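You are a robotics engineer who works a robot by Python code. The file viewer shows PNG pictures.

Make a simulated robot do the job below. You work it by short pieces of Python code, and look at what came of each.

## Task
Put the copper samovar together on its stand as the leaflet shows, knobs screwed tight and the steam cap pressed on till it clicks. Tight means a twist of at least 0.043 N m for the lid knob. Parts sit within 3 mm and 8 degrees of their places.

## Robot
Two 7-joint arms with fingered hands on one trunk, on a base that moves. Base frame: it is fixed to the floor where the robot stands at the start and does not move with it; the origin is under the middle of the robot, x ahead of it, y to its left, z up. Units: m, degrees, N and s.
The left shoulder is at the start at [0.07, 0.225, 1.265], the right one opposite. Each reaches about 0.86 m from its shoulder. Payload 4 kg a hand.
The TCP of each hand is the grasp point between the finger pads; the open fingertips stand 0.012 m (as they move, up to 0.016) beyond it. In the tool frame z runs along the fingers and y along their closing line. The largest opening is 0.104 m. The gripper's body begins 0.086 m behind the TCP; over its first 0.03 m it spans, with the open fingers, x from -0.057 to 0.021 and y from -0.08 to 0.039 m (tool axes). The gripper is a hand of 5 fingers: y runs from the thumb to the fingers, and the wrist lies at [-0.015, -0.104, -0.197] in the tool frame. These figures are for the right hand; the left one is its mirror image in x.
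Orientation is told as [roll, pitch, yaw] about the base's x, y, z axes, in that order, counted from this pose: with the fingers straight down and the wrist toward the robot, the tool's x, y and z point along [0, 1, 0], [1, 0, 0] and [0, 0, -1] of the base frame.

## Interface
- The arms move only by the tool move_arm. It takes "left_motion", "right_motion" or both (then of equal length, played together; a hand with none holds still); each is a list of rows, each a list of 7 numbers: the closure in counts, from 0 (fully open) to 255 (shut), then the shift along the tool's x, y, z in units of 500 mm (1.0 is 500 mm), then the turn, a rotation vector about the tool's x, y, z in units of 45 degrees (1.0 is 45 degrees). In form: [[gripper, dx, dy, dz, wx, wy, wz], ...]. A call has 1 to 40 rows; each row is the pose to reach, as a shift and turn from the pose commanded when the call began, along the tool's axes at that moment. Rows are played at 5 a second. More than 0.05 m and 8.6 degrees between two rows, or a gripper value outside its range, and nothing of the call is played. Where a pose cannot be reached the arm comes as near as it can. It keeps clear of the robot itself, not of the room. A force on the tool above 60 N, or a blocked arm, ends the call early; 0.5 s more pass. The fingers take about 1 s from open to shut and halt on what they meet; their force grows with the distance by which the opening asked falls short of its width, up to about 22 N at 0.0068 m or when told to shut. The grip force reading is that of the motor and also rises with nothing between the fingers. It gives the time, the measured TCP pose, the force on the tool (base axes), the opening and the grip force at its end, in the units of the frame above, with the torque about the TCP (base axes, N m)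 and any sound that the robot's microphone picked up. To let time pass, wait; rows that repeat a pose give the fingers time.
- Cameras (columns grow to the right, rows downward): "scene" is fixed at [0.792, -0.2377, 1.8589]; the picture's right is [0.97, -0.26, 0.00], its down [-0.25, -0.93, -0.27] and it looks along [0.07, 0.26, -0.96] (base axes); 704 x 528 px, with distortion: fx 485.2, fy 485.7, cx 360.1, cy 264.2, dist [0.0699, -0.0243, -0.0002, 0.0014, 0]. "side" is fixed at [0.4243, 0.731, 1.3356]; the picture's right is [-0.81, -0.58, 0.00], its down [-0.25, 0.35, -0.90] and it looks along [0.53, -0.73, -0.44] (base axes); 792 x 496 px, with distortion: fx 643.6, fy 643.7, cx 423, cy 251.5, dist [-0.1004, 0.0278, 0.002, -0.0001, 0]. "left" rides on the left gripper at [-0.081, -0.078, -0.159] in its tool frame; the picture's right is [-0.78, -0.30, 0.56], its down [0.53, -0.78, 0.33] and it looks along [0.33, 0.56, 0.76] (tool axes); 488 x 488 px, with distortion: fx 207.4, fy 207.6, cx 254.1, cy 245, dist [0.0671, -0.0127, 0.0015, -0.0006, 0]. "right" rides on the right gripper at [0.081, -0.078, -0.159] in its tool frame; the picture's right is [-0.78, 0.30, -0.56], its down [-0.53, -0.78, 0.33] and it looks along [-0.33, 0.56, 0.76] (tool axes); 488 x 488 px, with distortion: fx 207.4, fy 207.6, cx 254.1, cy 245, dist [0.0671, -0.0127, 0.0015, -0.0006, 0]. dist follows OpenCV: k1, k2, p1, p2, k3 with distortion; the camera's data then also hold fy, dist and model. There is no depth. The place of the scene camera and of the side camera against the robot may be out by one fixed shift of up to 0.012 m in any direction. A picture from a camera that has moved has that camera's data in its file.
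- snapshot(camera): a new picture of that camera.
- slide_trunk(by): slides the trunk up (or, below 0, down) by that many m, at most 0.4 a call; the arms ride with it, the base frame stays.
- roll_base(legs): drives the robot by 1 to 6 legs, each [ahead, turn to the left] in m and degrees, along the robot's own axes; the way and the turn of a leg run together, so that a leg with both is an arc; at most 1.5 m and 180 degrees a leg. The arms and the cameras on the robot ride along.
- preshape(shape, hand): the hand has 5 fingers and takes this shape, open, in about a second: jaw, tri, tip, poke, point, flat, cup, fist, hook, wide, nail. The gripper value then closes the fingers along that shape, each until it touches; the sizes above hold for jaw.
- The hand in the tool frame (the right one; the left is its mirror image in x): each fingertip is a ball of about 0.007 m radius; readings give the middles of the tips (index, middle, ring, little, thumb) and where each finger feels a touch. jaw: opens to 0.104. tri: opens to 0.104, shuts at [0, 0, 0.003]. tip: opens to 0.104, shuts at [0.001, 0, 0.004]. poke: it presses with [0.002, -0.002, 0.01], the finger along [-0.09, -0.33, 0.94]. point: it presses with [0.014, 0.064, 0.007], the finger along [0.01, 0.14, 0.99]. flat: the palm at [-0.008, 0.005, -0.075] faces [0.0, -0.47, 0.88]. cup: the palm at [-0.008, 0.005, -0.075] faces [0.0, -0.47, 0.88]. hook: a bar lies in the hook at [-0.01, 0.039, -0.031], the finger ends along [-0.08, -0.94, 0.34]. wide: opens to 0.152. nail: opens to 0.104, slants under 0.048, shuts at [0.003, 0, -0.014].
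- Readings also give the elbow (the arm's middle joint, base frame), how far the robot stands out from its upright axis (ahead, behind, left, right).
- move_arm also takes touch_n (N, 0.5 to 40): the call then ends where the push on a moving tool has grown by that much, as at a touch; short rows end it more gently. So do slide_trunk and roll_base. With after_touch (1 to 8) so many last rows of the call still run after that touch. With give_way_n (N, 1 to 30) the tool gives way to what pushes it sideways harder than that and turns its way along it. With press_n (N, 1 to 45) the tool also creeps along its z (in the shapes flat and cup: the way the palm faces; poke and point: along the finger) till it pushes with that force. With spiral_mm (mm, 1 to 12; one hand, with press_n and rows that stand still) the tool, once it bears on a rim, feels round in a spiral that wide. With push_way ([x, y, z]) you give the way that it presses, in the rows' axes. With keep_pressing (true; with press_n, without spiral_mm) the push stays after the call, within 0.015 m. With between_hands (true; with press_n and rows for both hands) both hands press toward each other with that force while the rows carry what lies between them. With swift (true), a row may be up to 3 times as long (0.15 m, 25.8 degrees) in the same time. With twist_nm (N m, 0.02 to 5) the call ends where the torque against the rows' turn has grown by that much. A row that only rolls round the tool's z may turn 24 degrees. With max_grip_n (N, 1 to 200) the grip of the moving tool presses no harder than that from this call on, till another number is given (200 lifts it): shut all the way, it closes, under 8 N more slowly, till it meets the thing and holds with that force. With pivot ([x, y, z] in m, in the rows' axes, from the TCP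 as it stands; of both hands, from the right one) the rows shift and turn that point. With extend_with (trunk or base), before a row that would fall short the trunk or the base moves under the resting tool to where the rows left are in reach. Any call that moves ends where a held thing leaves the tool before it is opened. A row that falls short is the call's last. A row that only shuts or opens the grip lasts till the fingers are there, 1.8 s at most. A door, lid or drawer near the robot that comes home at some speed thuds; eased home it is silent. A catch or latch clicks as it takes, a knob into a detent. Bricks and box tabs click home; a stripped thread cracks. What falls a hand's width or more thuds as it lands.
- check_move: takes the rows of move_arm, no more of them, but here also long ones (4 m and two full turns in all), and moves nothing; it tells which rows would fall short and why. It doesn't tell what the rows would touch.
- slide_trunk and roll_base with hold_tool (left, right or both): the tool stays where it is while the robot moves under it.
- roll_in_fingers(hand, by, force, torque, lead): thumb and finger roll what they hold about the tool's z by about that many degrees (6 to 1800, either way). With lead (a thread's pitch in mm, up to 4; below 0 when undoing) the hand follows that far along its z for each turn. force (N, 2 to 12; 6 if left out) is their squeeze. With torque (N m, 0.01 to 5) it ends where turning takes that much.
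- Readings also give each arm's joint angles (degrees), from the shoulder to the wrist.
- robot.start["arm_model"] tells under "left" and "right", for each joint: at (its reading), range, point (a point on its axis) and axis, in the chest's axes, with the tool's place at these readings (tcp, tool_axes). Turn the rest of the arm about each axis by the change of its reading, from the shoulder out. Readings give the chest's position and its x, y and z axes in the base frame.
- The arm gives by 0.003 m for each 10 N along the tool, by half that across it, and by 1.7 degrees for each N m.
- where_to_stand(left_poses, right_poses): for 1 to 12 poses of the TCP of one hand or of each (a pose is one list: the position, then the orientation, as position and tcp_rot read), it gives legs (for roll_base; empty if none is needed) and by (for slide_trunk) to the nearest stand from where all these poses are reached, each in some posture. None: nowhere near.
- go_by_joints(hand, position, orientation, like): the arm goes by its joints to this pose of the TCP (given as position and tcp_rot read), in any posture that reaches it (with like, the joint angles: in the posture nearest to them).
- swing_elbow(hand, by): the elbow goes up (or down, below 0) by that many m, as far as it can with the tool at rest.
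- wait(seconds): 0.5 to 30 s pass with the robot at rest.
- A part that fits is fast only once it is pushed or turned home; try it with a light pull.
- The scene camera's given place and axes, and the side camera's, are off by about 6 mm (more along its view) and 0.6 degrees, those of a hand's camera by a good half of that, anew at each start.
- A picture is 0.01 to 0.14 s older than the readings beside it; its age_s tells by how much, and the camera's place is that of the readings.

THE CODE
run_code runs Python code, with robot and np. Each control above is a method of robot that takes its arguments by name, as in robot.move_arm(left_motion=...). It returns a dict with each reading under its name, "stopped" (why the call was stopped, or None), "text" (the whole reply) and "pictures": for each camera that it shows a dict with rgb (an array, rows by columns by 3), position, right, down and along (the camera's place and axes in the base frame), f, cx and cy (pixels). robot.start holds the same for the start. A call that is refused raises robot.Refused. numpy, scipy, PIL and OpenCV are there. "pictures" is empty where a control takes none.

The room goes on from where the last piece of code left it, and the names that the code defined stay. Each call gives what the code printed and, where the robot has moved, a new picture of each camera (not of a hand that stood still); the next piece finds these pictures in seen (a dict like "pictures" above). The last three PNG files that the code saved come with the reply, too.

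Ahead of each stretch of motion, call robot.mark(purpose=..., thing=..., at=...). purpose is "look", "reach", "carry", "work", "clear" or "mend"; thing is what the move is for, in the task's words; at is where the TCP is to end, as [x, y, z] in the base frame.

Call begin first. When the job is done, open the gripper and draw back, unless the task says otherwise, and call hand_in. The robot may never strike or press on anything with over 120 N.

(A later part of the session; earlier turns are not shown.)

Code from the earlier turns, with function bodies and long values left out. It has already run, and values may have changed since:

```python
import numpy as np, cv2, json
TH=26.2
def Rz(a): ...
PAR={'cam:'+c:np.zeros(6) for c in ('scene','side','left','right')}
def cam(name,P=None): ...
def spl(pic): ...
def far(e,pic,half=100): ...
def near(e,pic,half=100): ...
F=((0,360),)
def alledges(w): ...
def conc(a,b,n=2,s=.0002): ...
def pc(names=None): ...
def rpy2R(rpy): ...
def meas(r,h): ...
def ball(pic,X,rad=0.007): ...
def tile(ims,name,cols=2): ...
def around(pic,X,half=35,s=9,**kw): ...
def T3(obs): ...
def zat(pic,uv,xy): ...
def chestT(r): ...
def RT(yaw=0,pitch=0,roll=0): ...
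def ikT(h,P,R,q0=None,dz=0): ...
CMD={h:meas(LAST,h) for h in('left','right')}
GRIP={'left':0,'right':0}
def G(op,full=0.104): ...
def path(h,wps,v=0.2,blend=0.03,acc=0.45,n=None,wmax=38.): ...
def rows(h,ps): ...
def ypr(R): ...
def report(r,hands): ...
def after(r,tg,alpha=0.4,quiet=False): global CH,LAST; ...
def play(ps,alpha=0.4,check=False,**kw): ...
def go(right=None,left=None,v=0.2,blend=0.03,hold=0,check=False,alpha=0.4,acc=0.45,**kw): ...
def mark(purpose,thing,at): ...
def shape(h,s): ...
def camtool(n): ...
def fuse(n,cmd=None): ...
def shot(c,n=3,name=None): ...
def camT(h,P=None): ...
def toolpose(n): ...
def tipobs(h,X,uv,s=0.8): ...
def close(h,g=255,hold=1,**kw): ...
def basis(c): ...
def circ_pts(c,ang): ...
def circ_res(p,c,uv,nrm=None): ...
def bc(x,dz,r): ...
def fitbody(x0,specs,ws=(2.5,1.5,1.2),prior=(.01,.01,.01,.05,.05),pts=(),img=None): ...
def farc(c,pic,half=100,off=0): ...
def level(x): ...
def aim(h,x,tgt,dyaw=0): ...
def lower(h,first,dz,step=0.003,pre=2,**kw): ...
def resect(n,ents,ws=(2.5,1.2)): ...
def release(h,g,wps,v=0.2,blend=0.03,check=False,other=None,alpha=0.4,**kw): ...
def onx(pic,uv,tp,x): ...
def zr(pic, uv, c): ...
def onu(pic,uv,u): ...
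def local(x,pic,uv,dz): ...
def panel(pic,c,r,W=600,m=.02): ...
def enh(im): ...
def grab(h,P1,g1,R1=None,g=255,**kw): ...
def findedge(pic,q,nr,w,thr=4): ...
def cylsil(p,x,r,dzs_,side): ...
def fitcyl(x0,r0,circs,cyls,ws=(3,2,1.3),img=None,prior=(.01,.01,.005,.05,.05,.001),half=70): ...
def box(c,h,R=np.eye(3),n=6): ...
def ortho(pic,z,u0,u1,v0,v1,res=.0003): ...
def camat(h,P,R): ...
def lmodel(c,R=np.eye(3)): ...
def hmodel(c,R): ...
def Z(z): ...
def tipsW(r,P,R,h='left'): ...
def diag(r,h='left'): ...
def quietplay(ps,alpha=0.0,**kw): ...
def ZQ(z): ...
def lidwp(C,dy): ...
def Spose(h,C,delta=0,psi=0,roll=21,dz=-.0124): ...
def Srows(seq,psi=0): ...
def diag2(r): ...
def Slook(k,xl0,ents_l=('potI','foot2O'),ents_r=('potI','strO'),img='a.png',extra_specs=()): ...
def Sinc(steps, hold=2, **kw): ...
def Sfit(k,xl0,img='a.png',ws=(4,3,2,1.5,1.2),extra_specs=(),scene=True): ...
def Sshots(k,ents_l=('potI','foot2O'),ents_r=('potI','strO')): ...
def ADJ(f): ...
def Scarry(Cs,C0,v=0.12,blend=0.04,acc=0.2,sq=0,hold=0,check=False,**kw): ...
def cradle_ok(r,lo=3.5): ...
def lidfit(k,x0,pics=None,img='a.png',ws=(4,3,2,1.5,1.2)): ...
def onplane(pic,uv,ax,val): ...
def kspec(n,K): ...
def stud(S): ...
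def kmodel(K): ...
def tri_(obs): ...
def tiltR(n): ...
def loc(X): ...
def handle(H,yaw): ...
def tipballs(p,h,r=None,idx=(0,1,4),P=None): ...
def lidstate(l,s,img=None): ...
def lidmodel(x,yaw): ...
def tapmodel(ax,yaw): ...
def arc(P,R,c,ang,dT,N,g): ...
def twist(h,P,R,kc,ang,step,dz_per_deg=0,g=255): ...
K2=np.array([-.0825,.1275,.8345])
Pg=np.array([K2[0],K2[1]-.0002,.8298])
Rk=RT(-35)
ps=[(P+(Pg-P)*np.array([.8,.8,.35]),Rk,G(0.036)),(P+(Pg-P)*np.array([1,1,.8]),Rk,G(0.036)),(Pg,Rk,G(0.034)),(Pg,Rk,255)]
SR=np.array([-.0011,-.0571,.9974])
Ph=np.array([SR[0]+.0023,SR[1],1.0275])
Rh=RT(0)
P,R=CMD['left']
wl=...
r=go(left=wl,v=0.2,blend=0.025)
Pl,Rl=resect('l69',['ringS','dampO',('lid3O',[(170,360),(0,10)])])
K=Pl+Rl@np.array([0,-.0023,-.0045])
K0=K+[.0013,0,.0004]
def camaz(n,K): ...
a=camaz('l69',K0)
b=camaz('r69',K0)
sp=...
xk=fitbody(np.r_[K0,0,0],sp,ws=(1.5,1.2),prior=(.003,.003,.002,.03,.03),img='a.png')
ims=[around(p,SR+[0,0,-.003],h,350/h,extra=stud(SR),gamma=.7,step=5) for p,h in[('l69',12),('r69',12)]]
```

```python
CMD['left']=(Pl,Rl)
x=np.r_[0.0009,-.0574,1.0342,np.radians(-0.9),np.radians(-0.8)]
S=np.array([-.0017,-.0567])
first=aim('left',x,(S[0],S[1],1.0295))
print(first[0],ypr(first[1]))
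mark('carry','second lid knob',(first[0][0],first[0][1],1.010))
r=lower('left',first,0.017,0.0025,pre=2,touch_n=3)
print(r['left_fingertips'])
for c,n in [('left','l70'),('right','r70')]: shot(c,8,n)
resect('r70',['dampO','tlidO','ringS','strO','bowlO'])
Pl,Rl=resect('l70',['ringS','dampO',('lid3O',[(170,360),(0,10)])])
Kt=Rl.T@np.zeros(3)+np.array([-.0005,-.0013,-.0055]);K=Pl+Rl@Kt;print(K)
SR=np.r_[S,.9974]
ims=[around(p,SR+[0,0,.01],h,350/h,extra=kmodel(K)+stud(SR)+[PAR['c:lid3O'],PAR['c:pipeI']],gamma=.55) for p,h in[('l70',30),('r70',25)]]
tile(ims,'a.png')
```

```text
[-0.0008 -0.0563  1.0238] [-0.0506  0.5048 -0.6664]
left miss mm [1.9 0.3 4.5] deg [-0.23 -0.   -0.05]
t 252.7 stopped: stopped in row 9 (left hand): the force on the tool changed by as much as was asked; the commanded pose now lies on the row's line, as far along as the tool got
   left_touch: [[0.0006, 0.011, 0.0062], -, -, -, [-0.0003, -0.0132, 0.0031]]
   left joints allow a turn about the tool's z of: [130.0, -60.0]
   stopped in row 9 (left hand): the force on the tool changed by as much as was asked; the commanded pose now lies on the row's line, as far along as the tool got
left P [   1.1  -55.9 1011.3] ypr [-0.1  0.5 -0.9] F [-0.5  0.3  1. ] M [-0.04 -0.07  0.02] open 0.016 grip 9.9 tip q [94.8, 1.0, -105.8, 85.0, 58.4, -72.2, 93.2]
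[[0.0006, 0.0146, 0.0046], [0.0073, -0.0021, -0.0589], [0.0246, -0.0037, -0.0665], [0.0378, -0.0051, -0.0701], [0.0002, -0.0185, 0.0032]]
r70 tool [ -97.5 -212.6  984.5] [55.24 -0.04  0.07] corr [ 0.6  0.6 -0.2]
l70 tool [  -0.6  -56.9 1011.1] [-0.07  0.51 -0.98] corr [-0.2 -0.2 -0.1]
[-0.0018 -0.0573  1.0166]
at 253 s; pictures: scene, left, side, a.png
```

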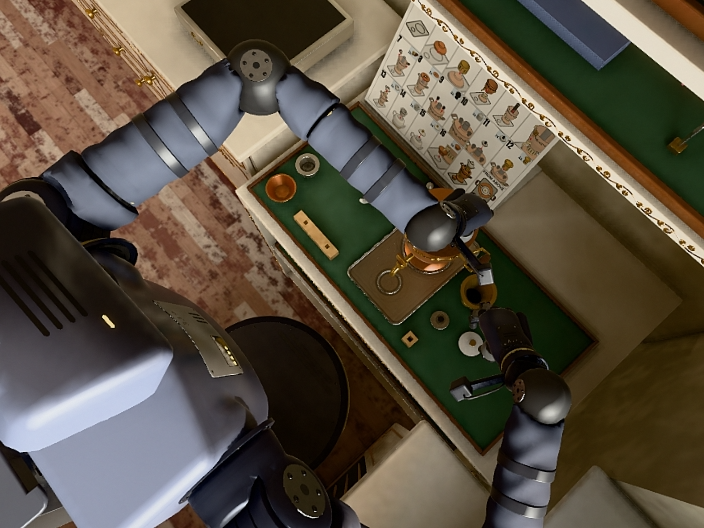

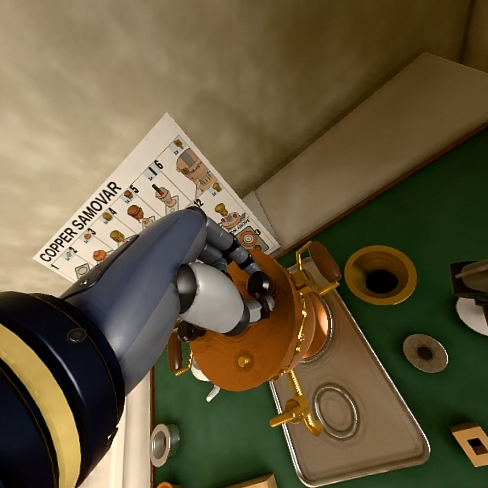

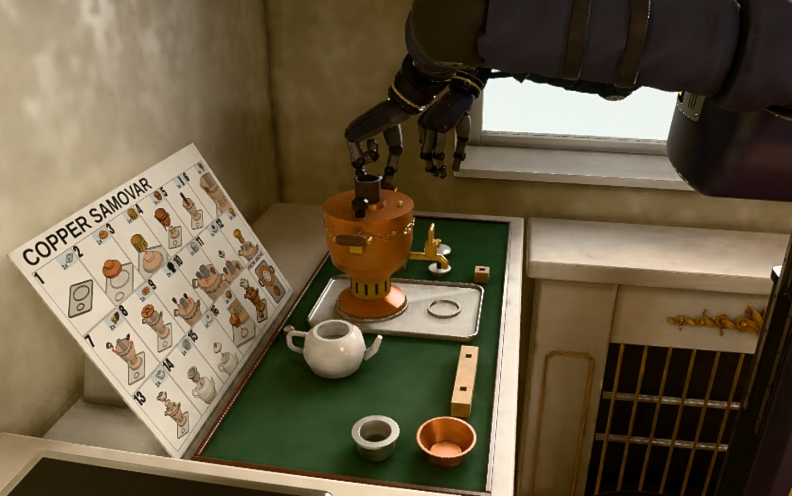

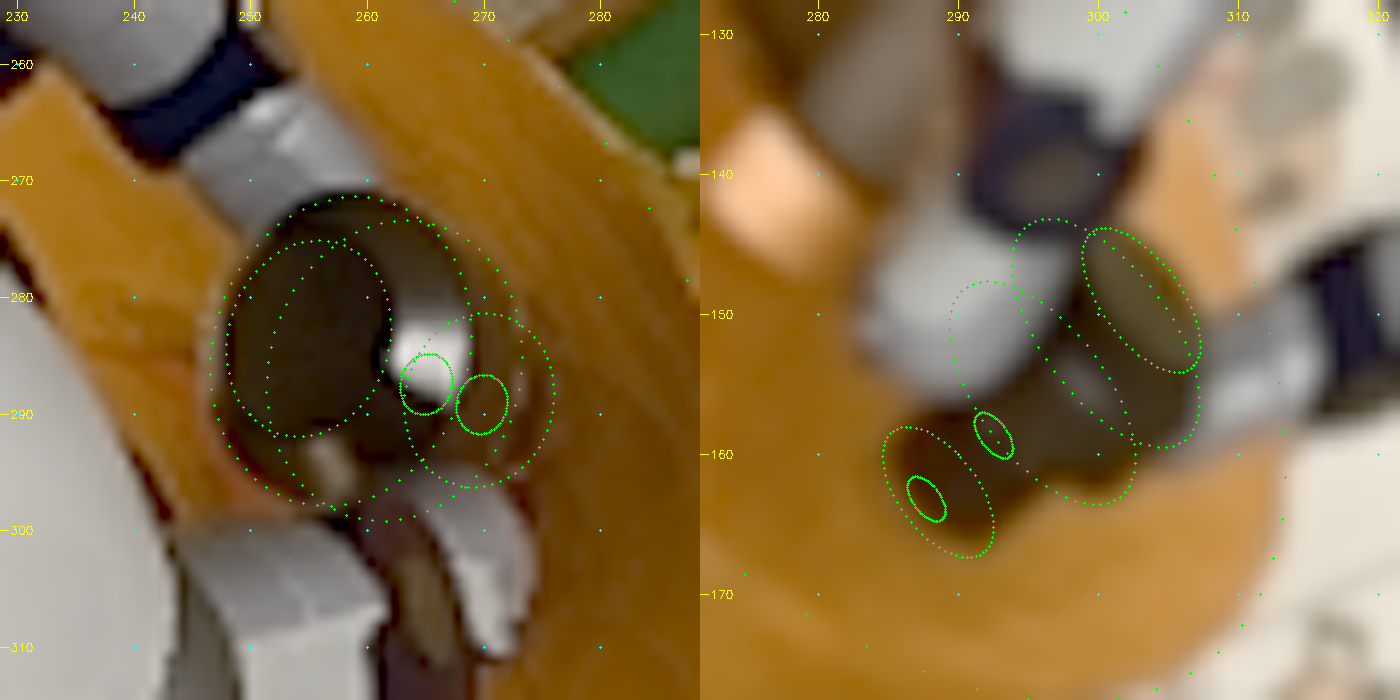

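```python
mark('work','second lid knob (screw on)',Pl-[0,0,.0015])
r=robot.roll_in_fingers(hand='left',by=360,force=6,torque=0.03,lead=1.5);after(r,{},quiet=True);report(r,['left']);print(r['left_fingertips'])
def knobstate(i,zguess,K=None):
    for c,n in [('left','l%d'%i),('right','r%d'%i),('side','s%d'%i)]: shot(c,8,n)
    l,rr,s='l%d'%i,'r%d'%i,'s%d'%i
    resect(rr,['dampO','tlidO','ringS','strO','bowlO'])
    Pl,Rl=resect(l,['ringS','dampO','crownO'])
    xb=fitbody(np.r_[-.001,-.0077,.9872,0,0],[(0,.0701,l,[(120,360)]),(0,.0701,s,[(0,200)]),(0,.0701,rr,[(120,330)])],ws=(3,2,1.5,1.2),prior=(.02,.02,.02,.2,.2))
    K=np.r_[xb[:2]+[-.0006,-.049],zguess] if K is None else K
    ims=[around(p,K-[0,0,.012],h,350/h,extra=kmodel(K)+[bc(xb,0,.0701)],gamma=.55) for p,h in[(l,30),(rr,25)]]
    ims+=[around(s,xb[:3],55,350/55,extra=lidmodel(xb,0)[:2]+kmodel(xb[:3]+[0,.049,.027])),around(l,xb[:3]+[-.04,0,0],60,350/60,extra=lidmodel(xb,0)[:2]+tapmodel(xb,0.4))]
    tile(ims,'a.png');return Pl,Rl,xb
Pl,Rl,xb=knobstate(71,1.0143)
```

```text
t 273.2 stopped: None
   fingers rolled: 358.0
   strokes: 10
left P [   0.   -56.4 1009.8] ypr [-0.1  0.6 -0.9] F [-0.8 -0.1  0.5] M [-0.01 -0.02 -0.04] open 0.0239 grip 0.0 tip q [94.6, 1.0, -105.8, 84.9, 58.2, -72.1, 93.3]
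[[-0.001, 0.0217, 0.0049], [0.0084, -0.0028, -0.0506], [0.0253, -0.0045, -0.0601], [0.037, -0.0065, -0.0663], [0.0015, -0.0229, 0.0034]]
r71 tool [ -97.3 -212.6  984.5] [55.25 -0.04  0.07] corr [ 0.6  0.6 -0.2]
l71 tool [  -0.1  -57.  1010.1] [-0.12  0.62 -1.01] corr [0.4 0.3 0.4]
pos [ -0.4  -4.7 987.8] tilt deg [-0.3  0.1] sd [0.2 0.2 0.2] [0.3 0.2] res [('l71', 30, 0.11), ('s71', 27, 0.18), ('r71', 26, 0.21)]
at 273 s; pictures: scene, left, side, a.png
```

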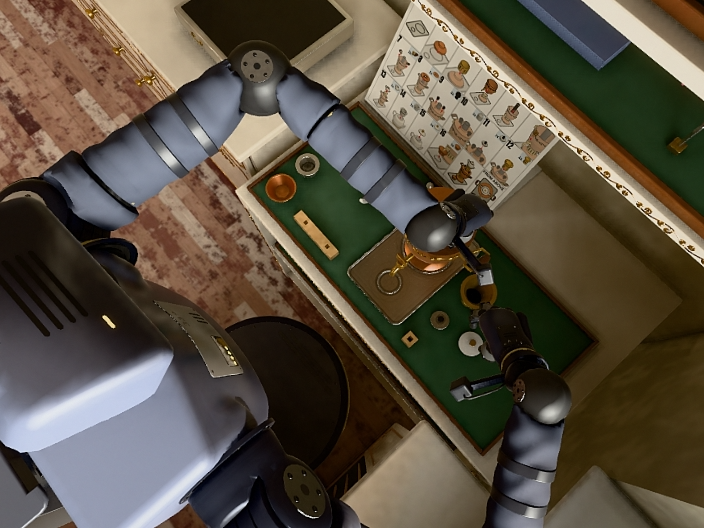

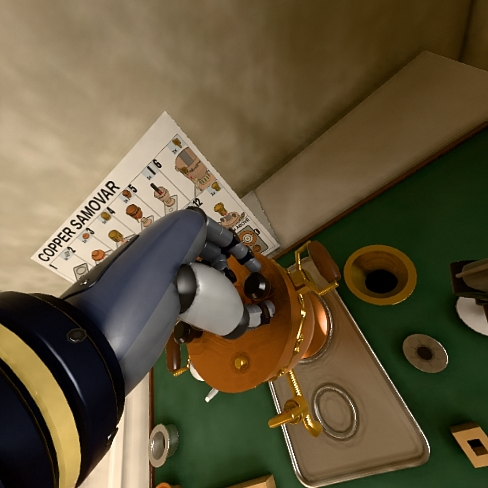

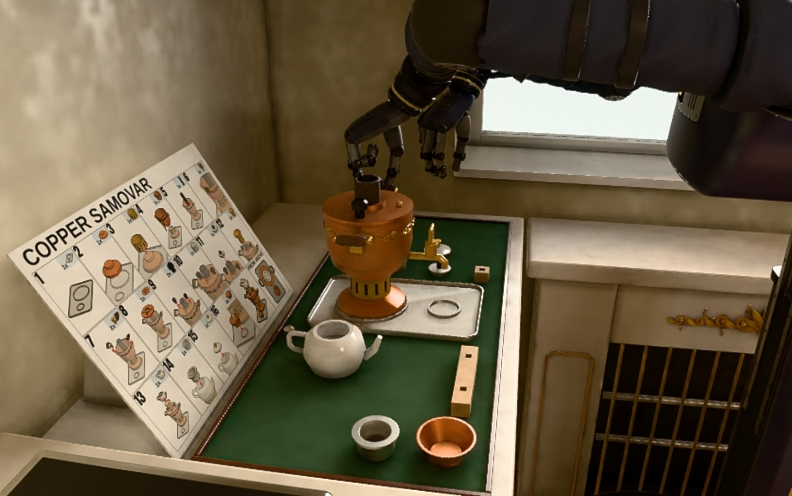

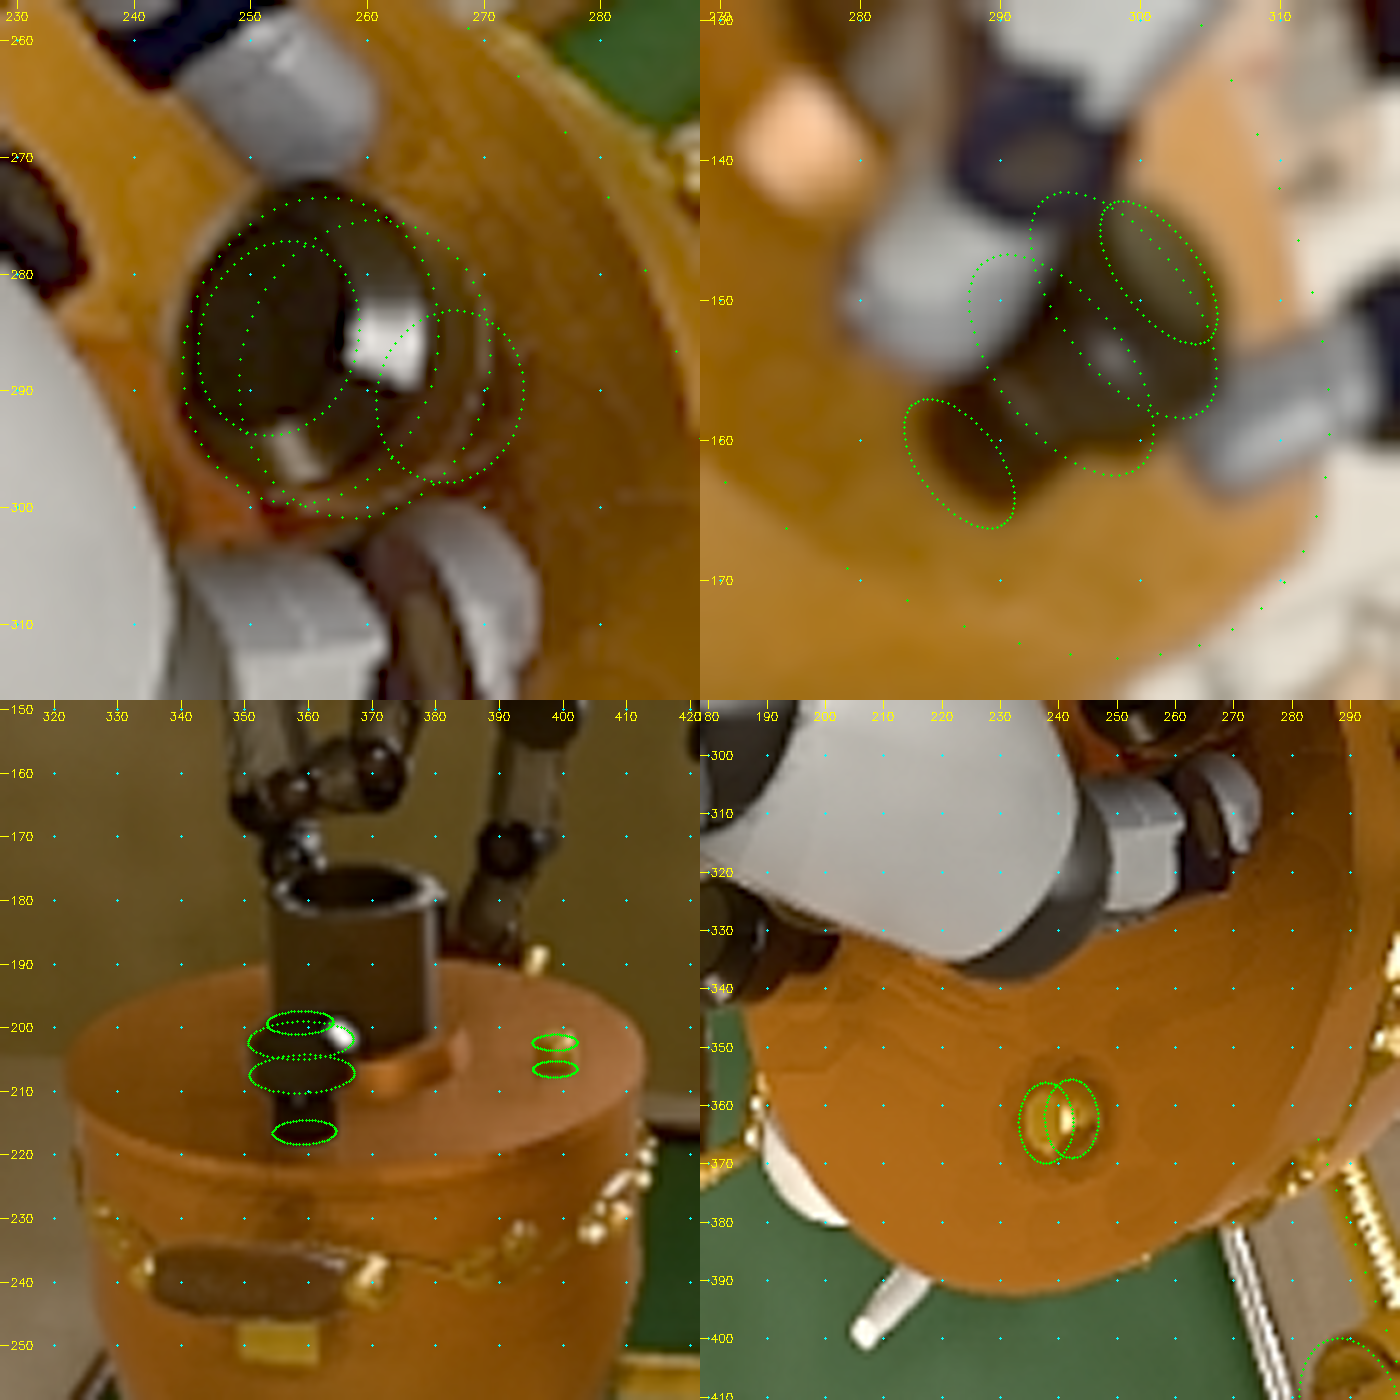

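```python
def kfit(i,K0,img=None,prior=(.003,.003,.003,.003,.003)):
    l,rr='l%d'%i,'r%d'%i;a=camaz(l,K0);b=camaz(rr,K0)
    sp=[(-.0043,.0117,l,((a+100,a+260),),dict(thr=3)),(-.0125,.0117,l,((a+45,a+85),),dict(thr=3)),(-.027,.0070,l,((a-35,a+65),),dict(thr=2)),
    (-.027,.0070,rr,((b-88,b+88),),dict(thr=3)),(0,.0070,rr,F,dict(thr=2))]
    return fitbody(np.r_[K0,0,0],sp,ws=(1.5,1.2),prior=prior,img=img)
k70=kfit(70,np.array([-.0015,-.0570,1.0168]));k71=kfit(71,np.array([-.0005,-.0540,1.0157]),img='a.png')
x70=fitbody(np.r_[-.001,-.0077,.9872,0,0],[(0,.0701,'l70',[(120,360)]),(0,.0701,'r70',[(120,330)])],ws=(2,1.5,1.2),prior=(.02,.02,.02,.02,.02))
x71=fitbody(np.r_[-.001,-.005,.9872,0,0],[(0,.0701,'l71',[(120,360)]),(0,.0701,'r71',[(120,330)])],ws=(2,1.5,1.2),prior=(.02,.02,.02,.02,.02))
for k,x in[(k70,x70),(k71,x71)]:
    d=k[:3]-x[:3];print((d*1e3).round(1),'height over plate',1e3*(d[2]+d[0]*x[3]+d[1]*x[4]))
```

```text
pos [  -2.   -57.5 1017.7] tilt deg [-0. -0.] sd [0.3 0.2 0.2] [0.2 0.2] res [('l70', 22, 0.37), ('l70', 6, 0.45), ('l70', 14, 0.16), ('r70', 24, 0.12), ('r70', 46, 0.1)]
pos [  -0.6  -53.7 1015.9] tilt deg [-0. -0.] sd [0.3 0.2 0.2] [0.2 0.2] res [('l71', 21, 0.26), ('l71', 6, 0.33), ('l71', 14, 0.31), ('r71', 24, 0.06), ('r71', 47, 0.13)]
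pos [ -1.   -8.1 986.9] tilt deg [0.4 0.8] sd [0.2 0.3 0.4] [0.4 0.3] res [('l70', 30, 0.21), ('r70', 28, 0.19)]
pos [ -0.5  -4.4 987.2] tilt deg [0.1 0.3] sd [0.2 0.3 0.4] [0.4 0.3] res [('l71', 32, 0.14), ('r71', 25, 0.17)]
[ -1.  -49.4  30.8] height over plate 30.089143416693236
[ -0.2 -49.3  28.8] height over plate 28.498825466442145
at 273 s; pictures: a.png
```

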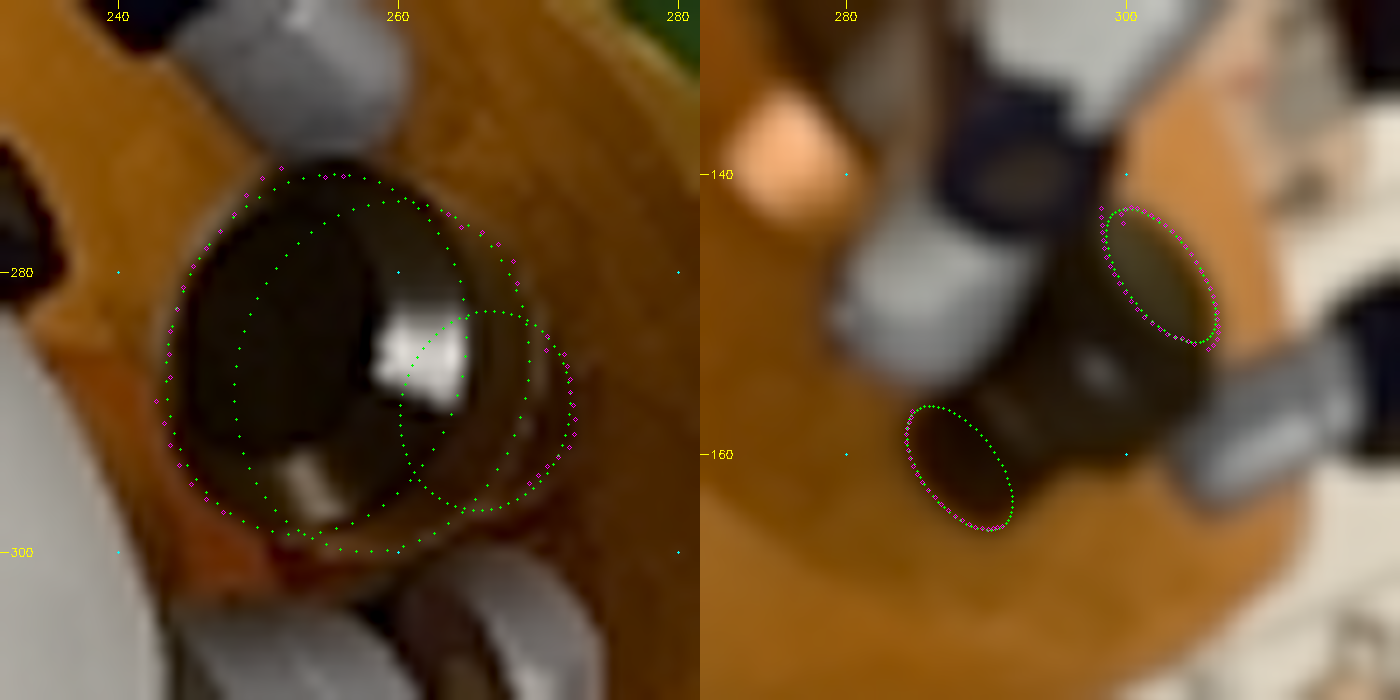

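```python
CMD['left']=(Pl,Rl);GRIP['left']=G(0.028)
Kc=np.array([-.0006,-.0538,1.0100])
mark('work','second lid knob (screw on)',(Kc[0],-.0564,1.009))
# swing back open while centring, then close lightly
ps=[(Pl+(Kc-Pl)*k/4,RT(7.5*k),G(0.032)) for k in range(1,5)]+[(Kc,RT(30),255)]
r=play({'left':ps},0.0,max_grip_n=6);print(r['left_fingertips'][0],r['left_fingertips'][4])
```

```text
left miss mm [-0.2  0.4 -0.5] deg [-0.09 -0.05  0.  ]
t 275.7 stopped: None
   left_touch: [[-0.0003, 0.013, 0.0039], -, -, -, [-0.0002, -0.0115, 0.0031]]
   left joints allow a turn about the tool's z of: [160.0, -30.0]
left P [  -0.8  -53.4 1009.5] ypr [30.   0.  -0.1] F [-0.4 -0.6  0.7] M [-0.01 -0.02  0.  ] open 0.0213 grip 6.3 tip q [85.8, -7.3, -95.5, 73.6, 52.7, -97.3, 110.0]
[-0.0002, 0.0181, 0.0047] [0.0001, -0.0176, 0.0028]
at 276 s; pictures: scene, left, side
```

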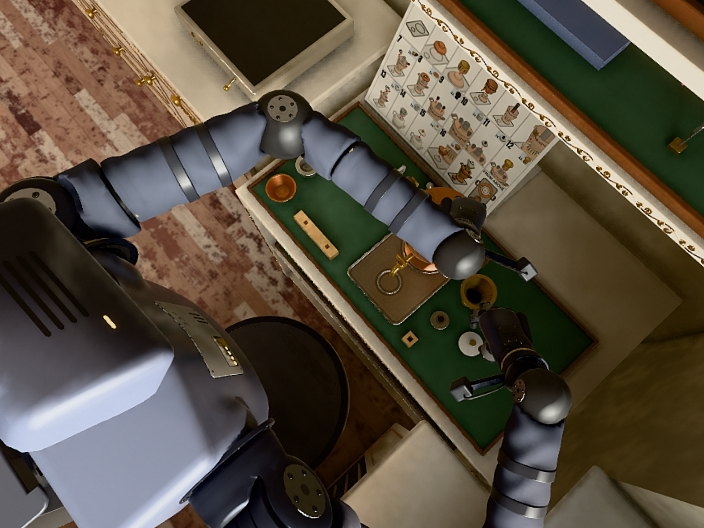

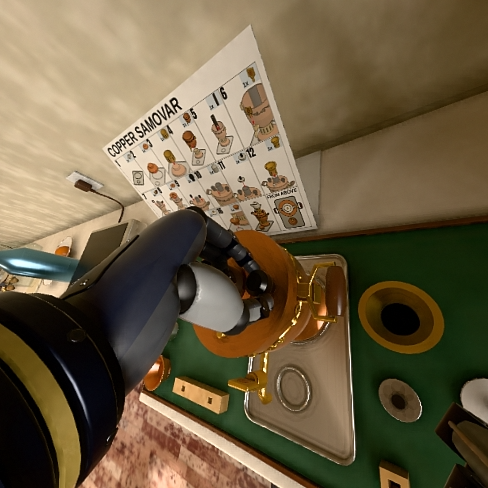

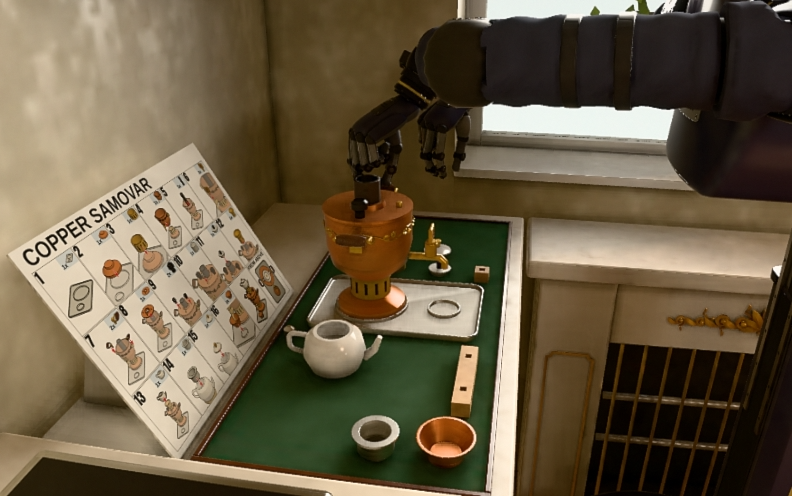

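```python
P,R=CMD['left'];P1=np.array([-.0006,-.0566,1.0097])
N=9
ps=[(P+(P1-P)*k/N,RT(30-75*k/N),255) for k in range(1,N+1)]
r=play({'left':ps},0.0,twist_nm=0.045);print(r['left_fingertips'][0],r['left_fingertips'][4])
def quick(i):
    for c,n in [('left','l%d'%i),('right','r%d'%i),('side','s%d'%i)]: shot(c,6,n)
    l,rr,s='l%d'%i,'r%d'%i,'s%d'%i
    resect(rr,['dampO','tlidO','ringS','strO','bowlO'])
    xb=fitbody(np.r_[-.001,-.0065,.9872,0,0],[(0,.0701,s,[(0,200)]),(0,.0701,rr,[(120,330)])],ws=(3,2,1.5,1.2),prior=(.02,.02,.02,.02,.02))
    K=np.r_[xb[:2]+[-.0003,-.0492],xb[2]+.027]
    ims=[around(rr,K-[0,0,.012],25,14,extra=kmodel(K)+[bc(xb,0,.0701)],gamma=.55),around(s,xb[:3],55,350/55,extra=lidmodel(xb,0)[:2]+kmodel(xb[:3]+[0,.049,.027]))]
    tile(ims,'a.png');return xb
xb=quick(72)
```

```text
left miss mm [-1.6  2.   0.4] deg [ 0.07 -0.07 -0.2 ]
t 278.1 stopped: None
   left_touch: [[0.0001, 0.0134, 0.0036], -, -, -, [0.0016, -0.0123, 0.0037]]
   left joints allow a turn about the tool's z of: [90.0, -110.0]
left P [  -2.2  -54.6 1010.1] ypr [-45.2   0.    0.1] F [0.8 0.4 0. ] M [0.   0.01 0.04] open 0.0209 grip 6.2 tip q [84.5, 12.2, -92.8, 86.2, 64.1, -54.2, 36.0]
[-0.0002, 0.0181, 0.0047] [0.0001, -0.0176, 0.0028]
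r72 tool [ -97.3 -212.7  984.6] [55.24 -0.03  0.07] corr [ 0.5  0.7 -0. ]
pos [ -0.2  -6.4 987.9] tilt deg [-0.2 -0.1] sd [0.3 0.6 0.3] [0.3 0.4] res [('s72', 27, 0.14), ('r72', 26, 0.21)]
at 278 s; pictures: scene, left, side, a.png
```

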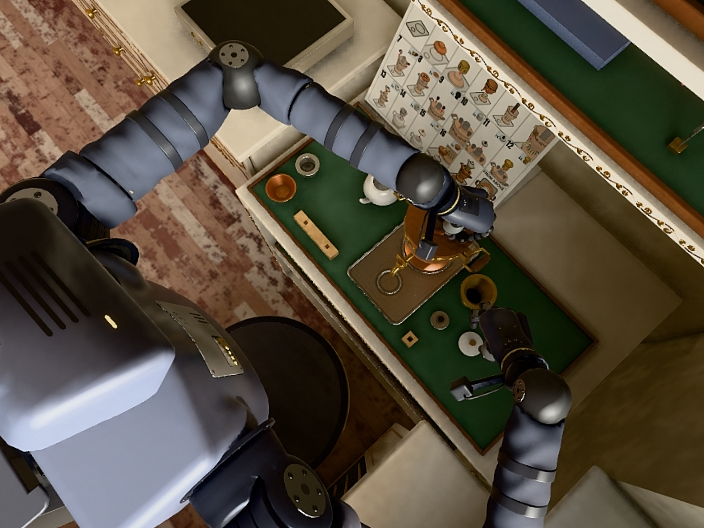

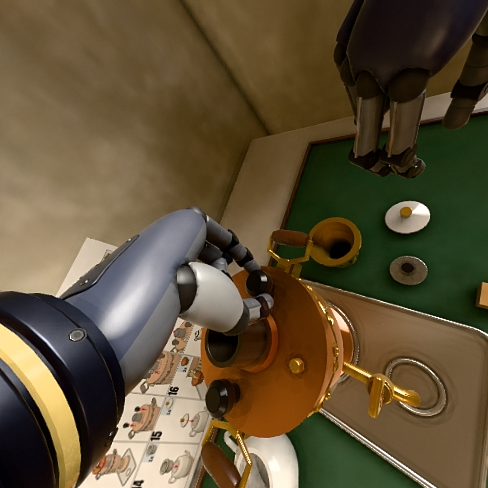

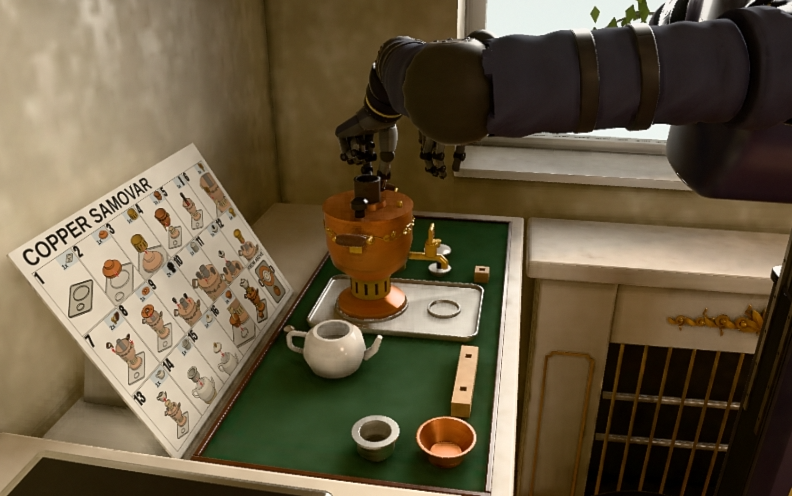

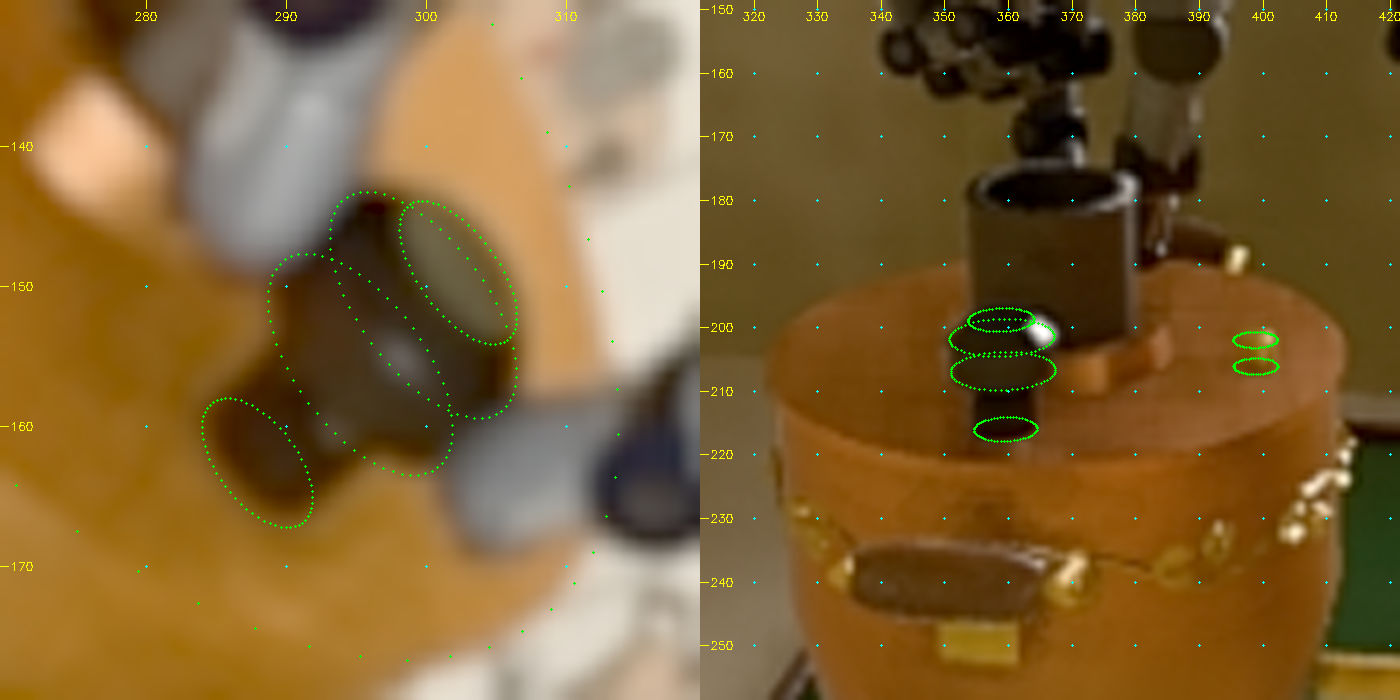

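```python
def regrip(h,yaw0,yaw1,dz=0.0003,dP=(0,0,0),gop=0.031,**kw):
    P,R=CMD[h];P1=P-[0,0,dz]+np.array(dP);n=int(np.ceil(abs(yaw1-yaw0)/16))
    ps=[(P1,RT(yaw0),G(gop))]+[(P1,RT(yaw0+(yaw1-yaw0)*k/n),G(gop)) for k in range(1,n+1)]+[(P1,RT(yaw1),255)]
    r=robot.move_arm(**{h+'_motion':rows(h,ps)},**kw);after(r,{h:ps[-1]},0.0,quiet=True);return r
def turn(h,yaw0,yaw1,step,**kw):
    P,R=CMD[h];n=int(np.ceil(abs(yaw1-yaw0)/step))
    ps=[(P,RT(yaw0+(yaw1-yaw0)*k/n),255) for k in range(1,n+1)]
    r=robot.move_arm(**{h+'_motion':rows(h,ps)},**kw);after(r,{h:ps[-1]},0.0,quiet=True);return r
def line(r,h='left'):
    P,R=meas(r,h);ft=np.array(r[h+'_fingertips'])
    print(r['t'],(P*1e3).round(1),ypr(R).round(1),'F',(Rz(-TH)@r[h+'_force']).round(1),'Mz',r[h+'_torque'][2],'op',r[h+'_opening'],r[h+'_gripper_force'],ft[0],ft[4],r['stopped'])
    return (ft[0]+ft[4])/2
for k in range(4):
    r=regrip('left',-45,28,max_grip_n=6);m=line(r)
    if abs(m[0])>.002 or abs(m[1])>.003 or r['stopped']: print('off');break
    r=turn('left',28,-45,10.5,twist_nm=0.045);m=line(r)
    if r['stopped'] or abs(m[0])>.002: break
xb=quick(73)
```

```text
281.6 [  -2.8  -56.  1009.4] [27.9  0.   0.3] F [-0.  -0.3  0.1] Mz -0.02 op 0.0209 5.8 [-0.0002  0.0181  0.0047] [ 0.0001 -0.0176  0.0028] None
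283.4 [  -0.4  -55.4 1010.3] [-45.1   0.1  -0.2] F [-1.3  1.7 -0.3] Mz 0.0 op 0.0231 6.4 [-0.0001  0.0183  0.0022] [-0.0011 -0.0166  0.0027] None
286.7 [  -0.8  -53.3 1008. ] [28.2 -0.1  0.1] F [ 0.4  0.1 -0.2] Mz 0.02 op 0.0241 6.3 [-0.0005  0.0177  0.003 ] [ 0.0004 -0.0185  0.0027] None
288.5 [   0.6  -55.7 1009.2] [-45.    0.1  -0. ] F [-0.4  0.8  0.5] Mz 0.0 op 0.0235 6.1 [-0.0012  0.0168  0.0035] [-0.001  -0.0177  0.0025] None
292.0 [   0.1  -55.7 1009.7] [27.9  0.  -0.1] F [-0.1 -0.9 -1. ] Mz -0.02 op 0.0231 5.7 [-0.0004  0.0166  0.0036] [ 0.0003 -0.0197  0.0024] None
293.9 [   0.2  -55.9 1009.4] [-45.2  -0.2   0. ] F [-0.9  0.4  0.3] Mz 0.04 op 0.0228 6.6 [0.0002 0.0158 0.0042] [-0.0006 -0.0189  0.0033] None
297.4 [  -0.8  -55.1 1009.1] [28.1  0.   0. ] F [ 0.1  0.2 -0.4] Mz -0.02 op 0.0239 5.9 [-0.0005  0.0162  0.0026] [ 0.0002 -0.0202  0.0012] None
299.4 [   1.1  -55.9 1009. ] [-44.7   0.1   0.1] F [-0.4  0.1 -1. ] Mz 0.02 op 0.0223 6.1 [-0.0005  0.0162  0.0026] [-0.0009 -0.0196  0.0037] None
r73 tool [ -97.2 -212.7  984.4] [55.25 -0.03  0.08] corr [ 0.5  0.7 -0.1]
pos [ -0.3  -5.5 987.9] tilt deg [-0.2 -0.2] sd [0.4 0.5 0.3] [0.4 0.3] res [('s73', 26, 0.19), ('r73', 25, 0.18)]
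at 299 s; pictures: scene, side, a.png
```

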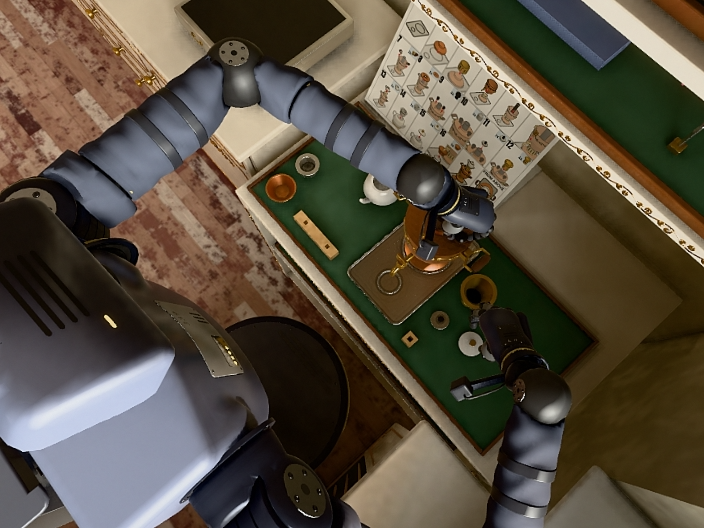

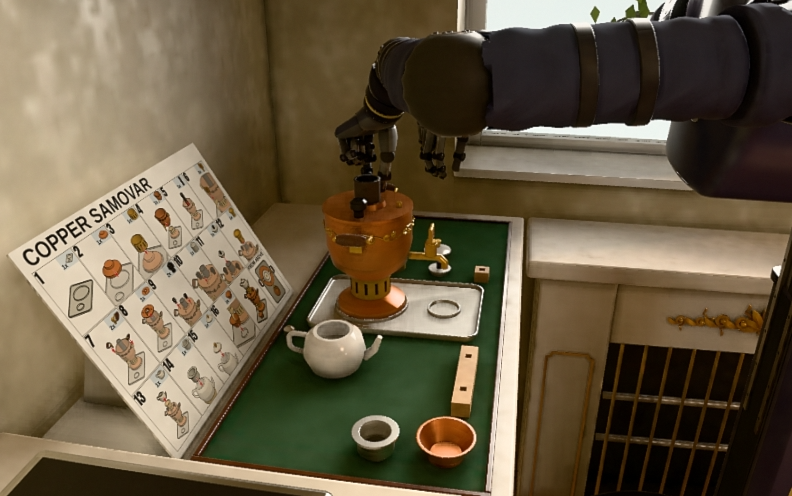

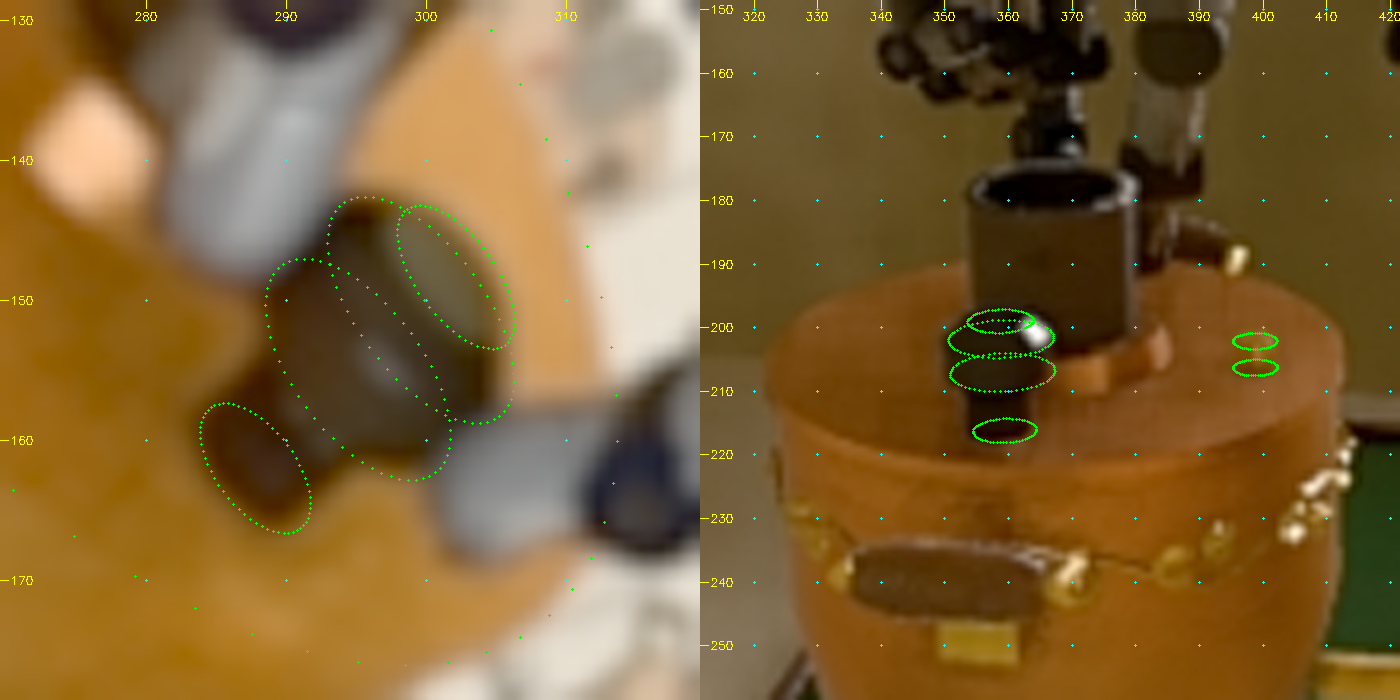

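```python
r=regrip('left',-45,28,dz=0.0001,dP=(-.0005,-.0005,0),max_grip_n=11);line(r)
r=turn('left',28,-45,3.7,twist_nm=0.065);line(r)
print(r['text'].split('\n')[-1])
xb=quick(74)
```

```text
302.9 [  -1.1  -55.4 1008. ] [28.  0.  0.] F [-0.1 -1.4  0.5] Mz -0.02 op 0.0202 6.3 [0.0007 0.015  0.0035] [-0.0004 -0.0197  0.0032] None
307.5 [  -2.   -57.9 1009.1] [-44.8   0.    0.2] F [ 0.5  0.1 -0.2] Mz 0.0 op 0.02 7.0 [-0.0005  0.0159  0.0046] [-0.0004 -0.0197  0.0032] None
chest axes: [[0.892, 0.452, -0.0003], [-0.452, 0.892, 0.0002], [0.0004, 0.0, 1.0]]
r74 tool [ -97.2 -212.6  984.4] [55.24 -0.02  0.09] corr [ 0.4  0.7 -0.1]
pos [  0.4  -5.9 988. ] tilt deg [ 0. -0.] sd [0.3 0.6 0.3] [0.4 0.4] res [('s74', 27, 0.1), ('r74', 24, 0.35)]
at 307 s; pictures: scene, side, a.png
```

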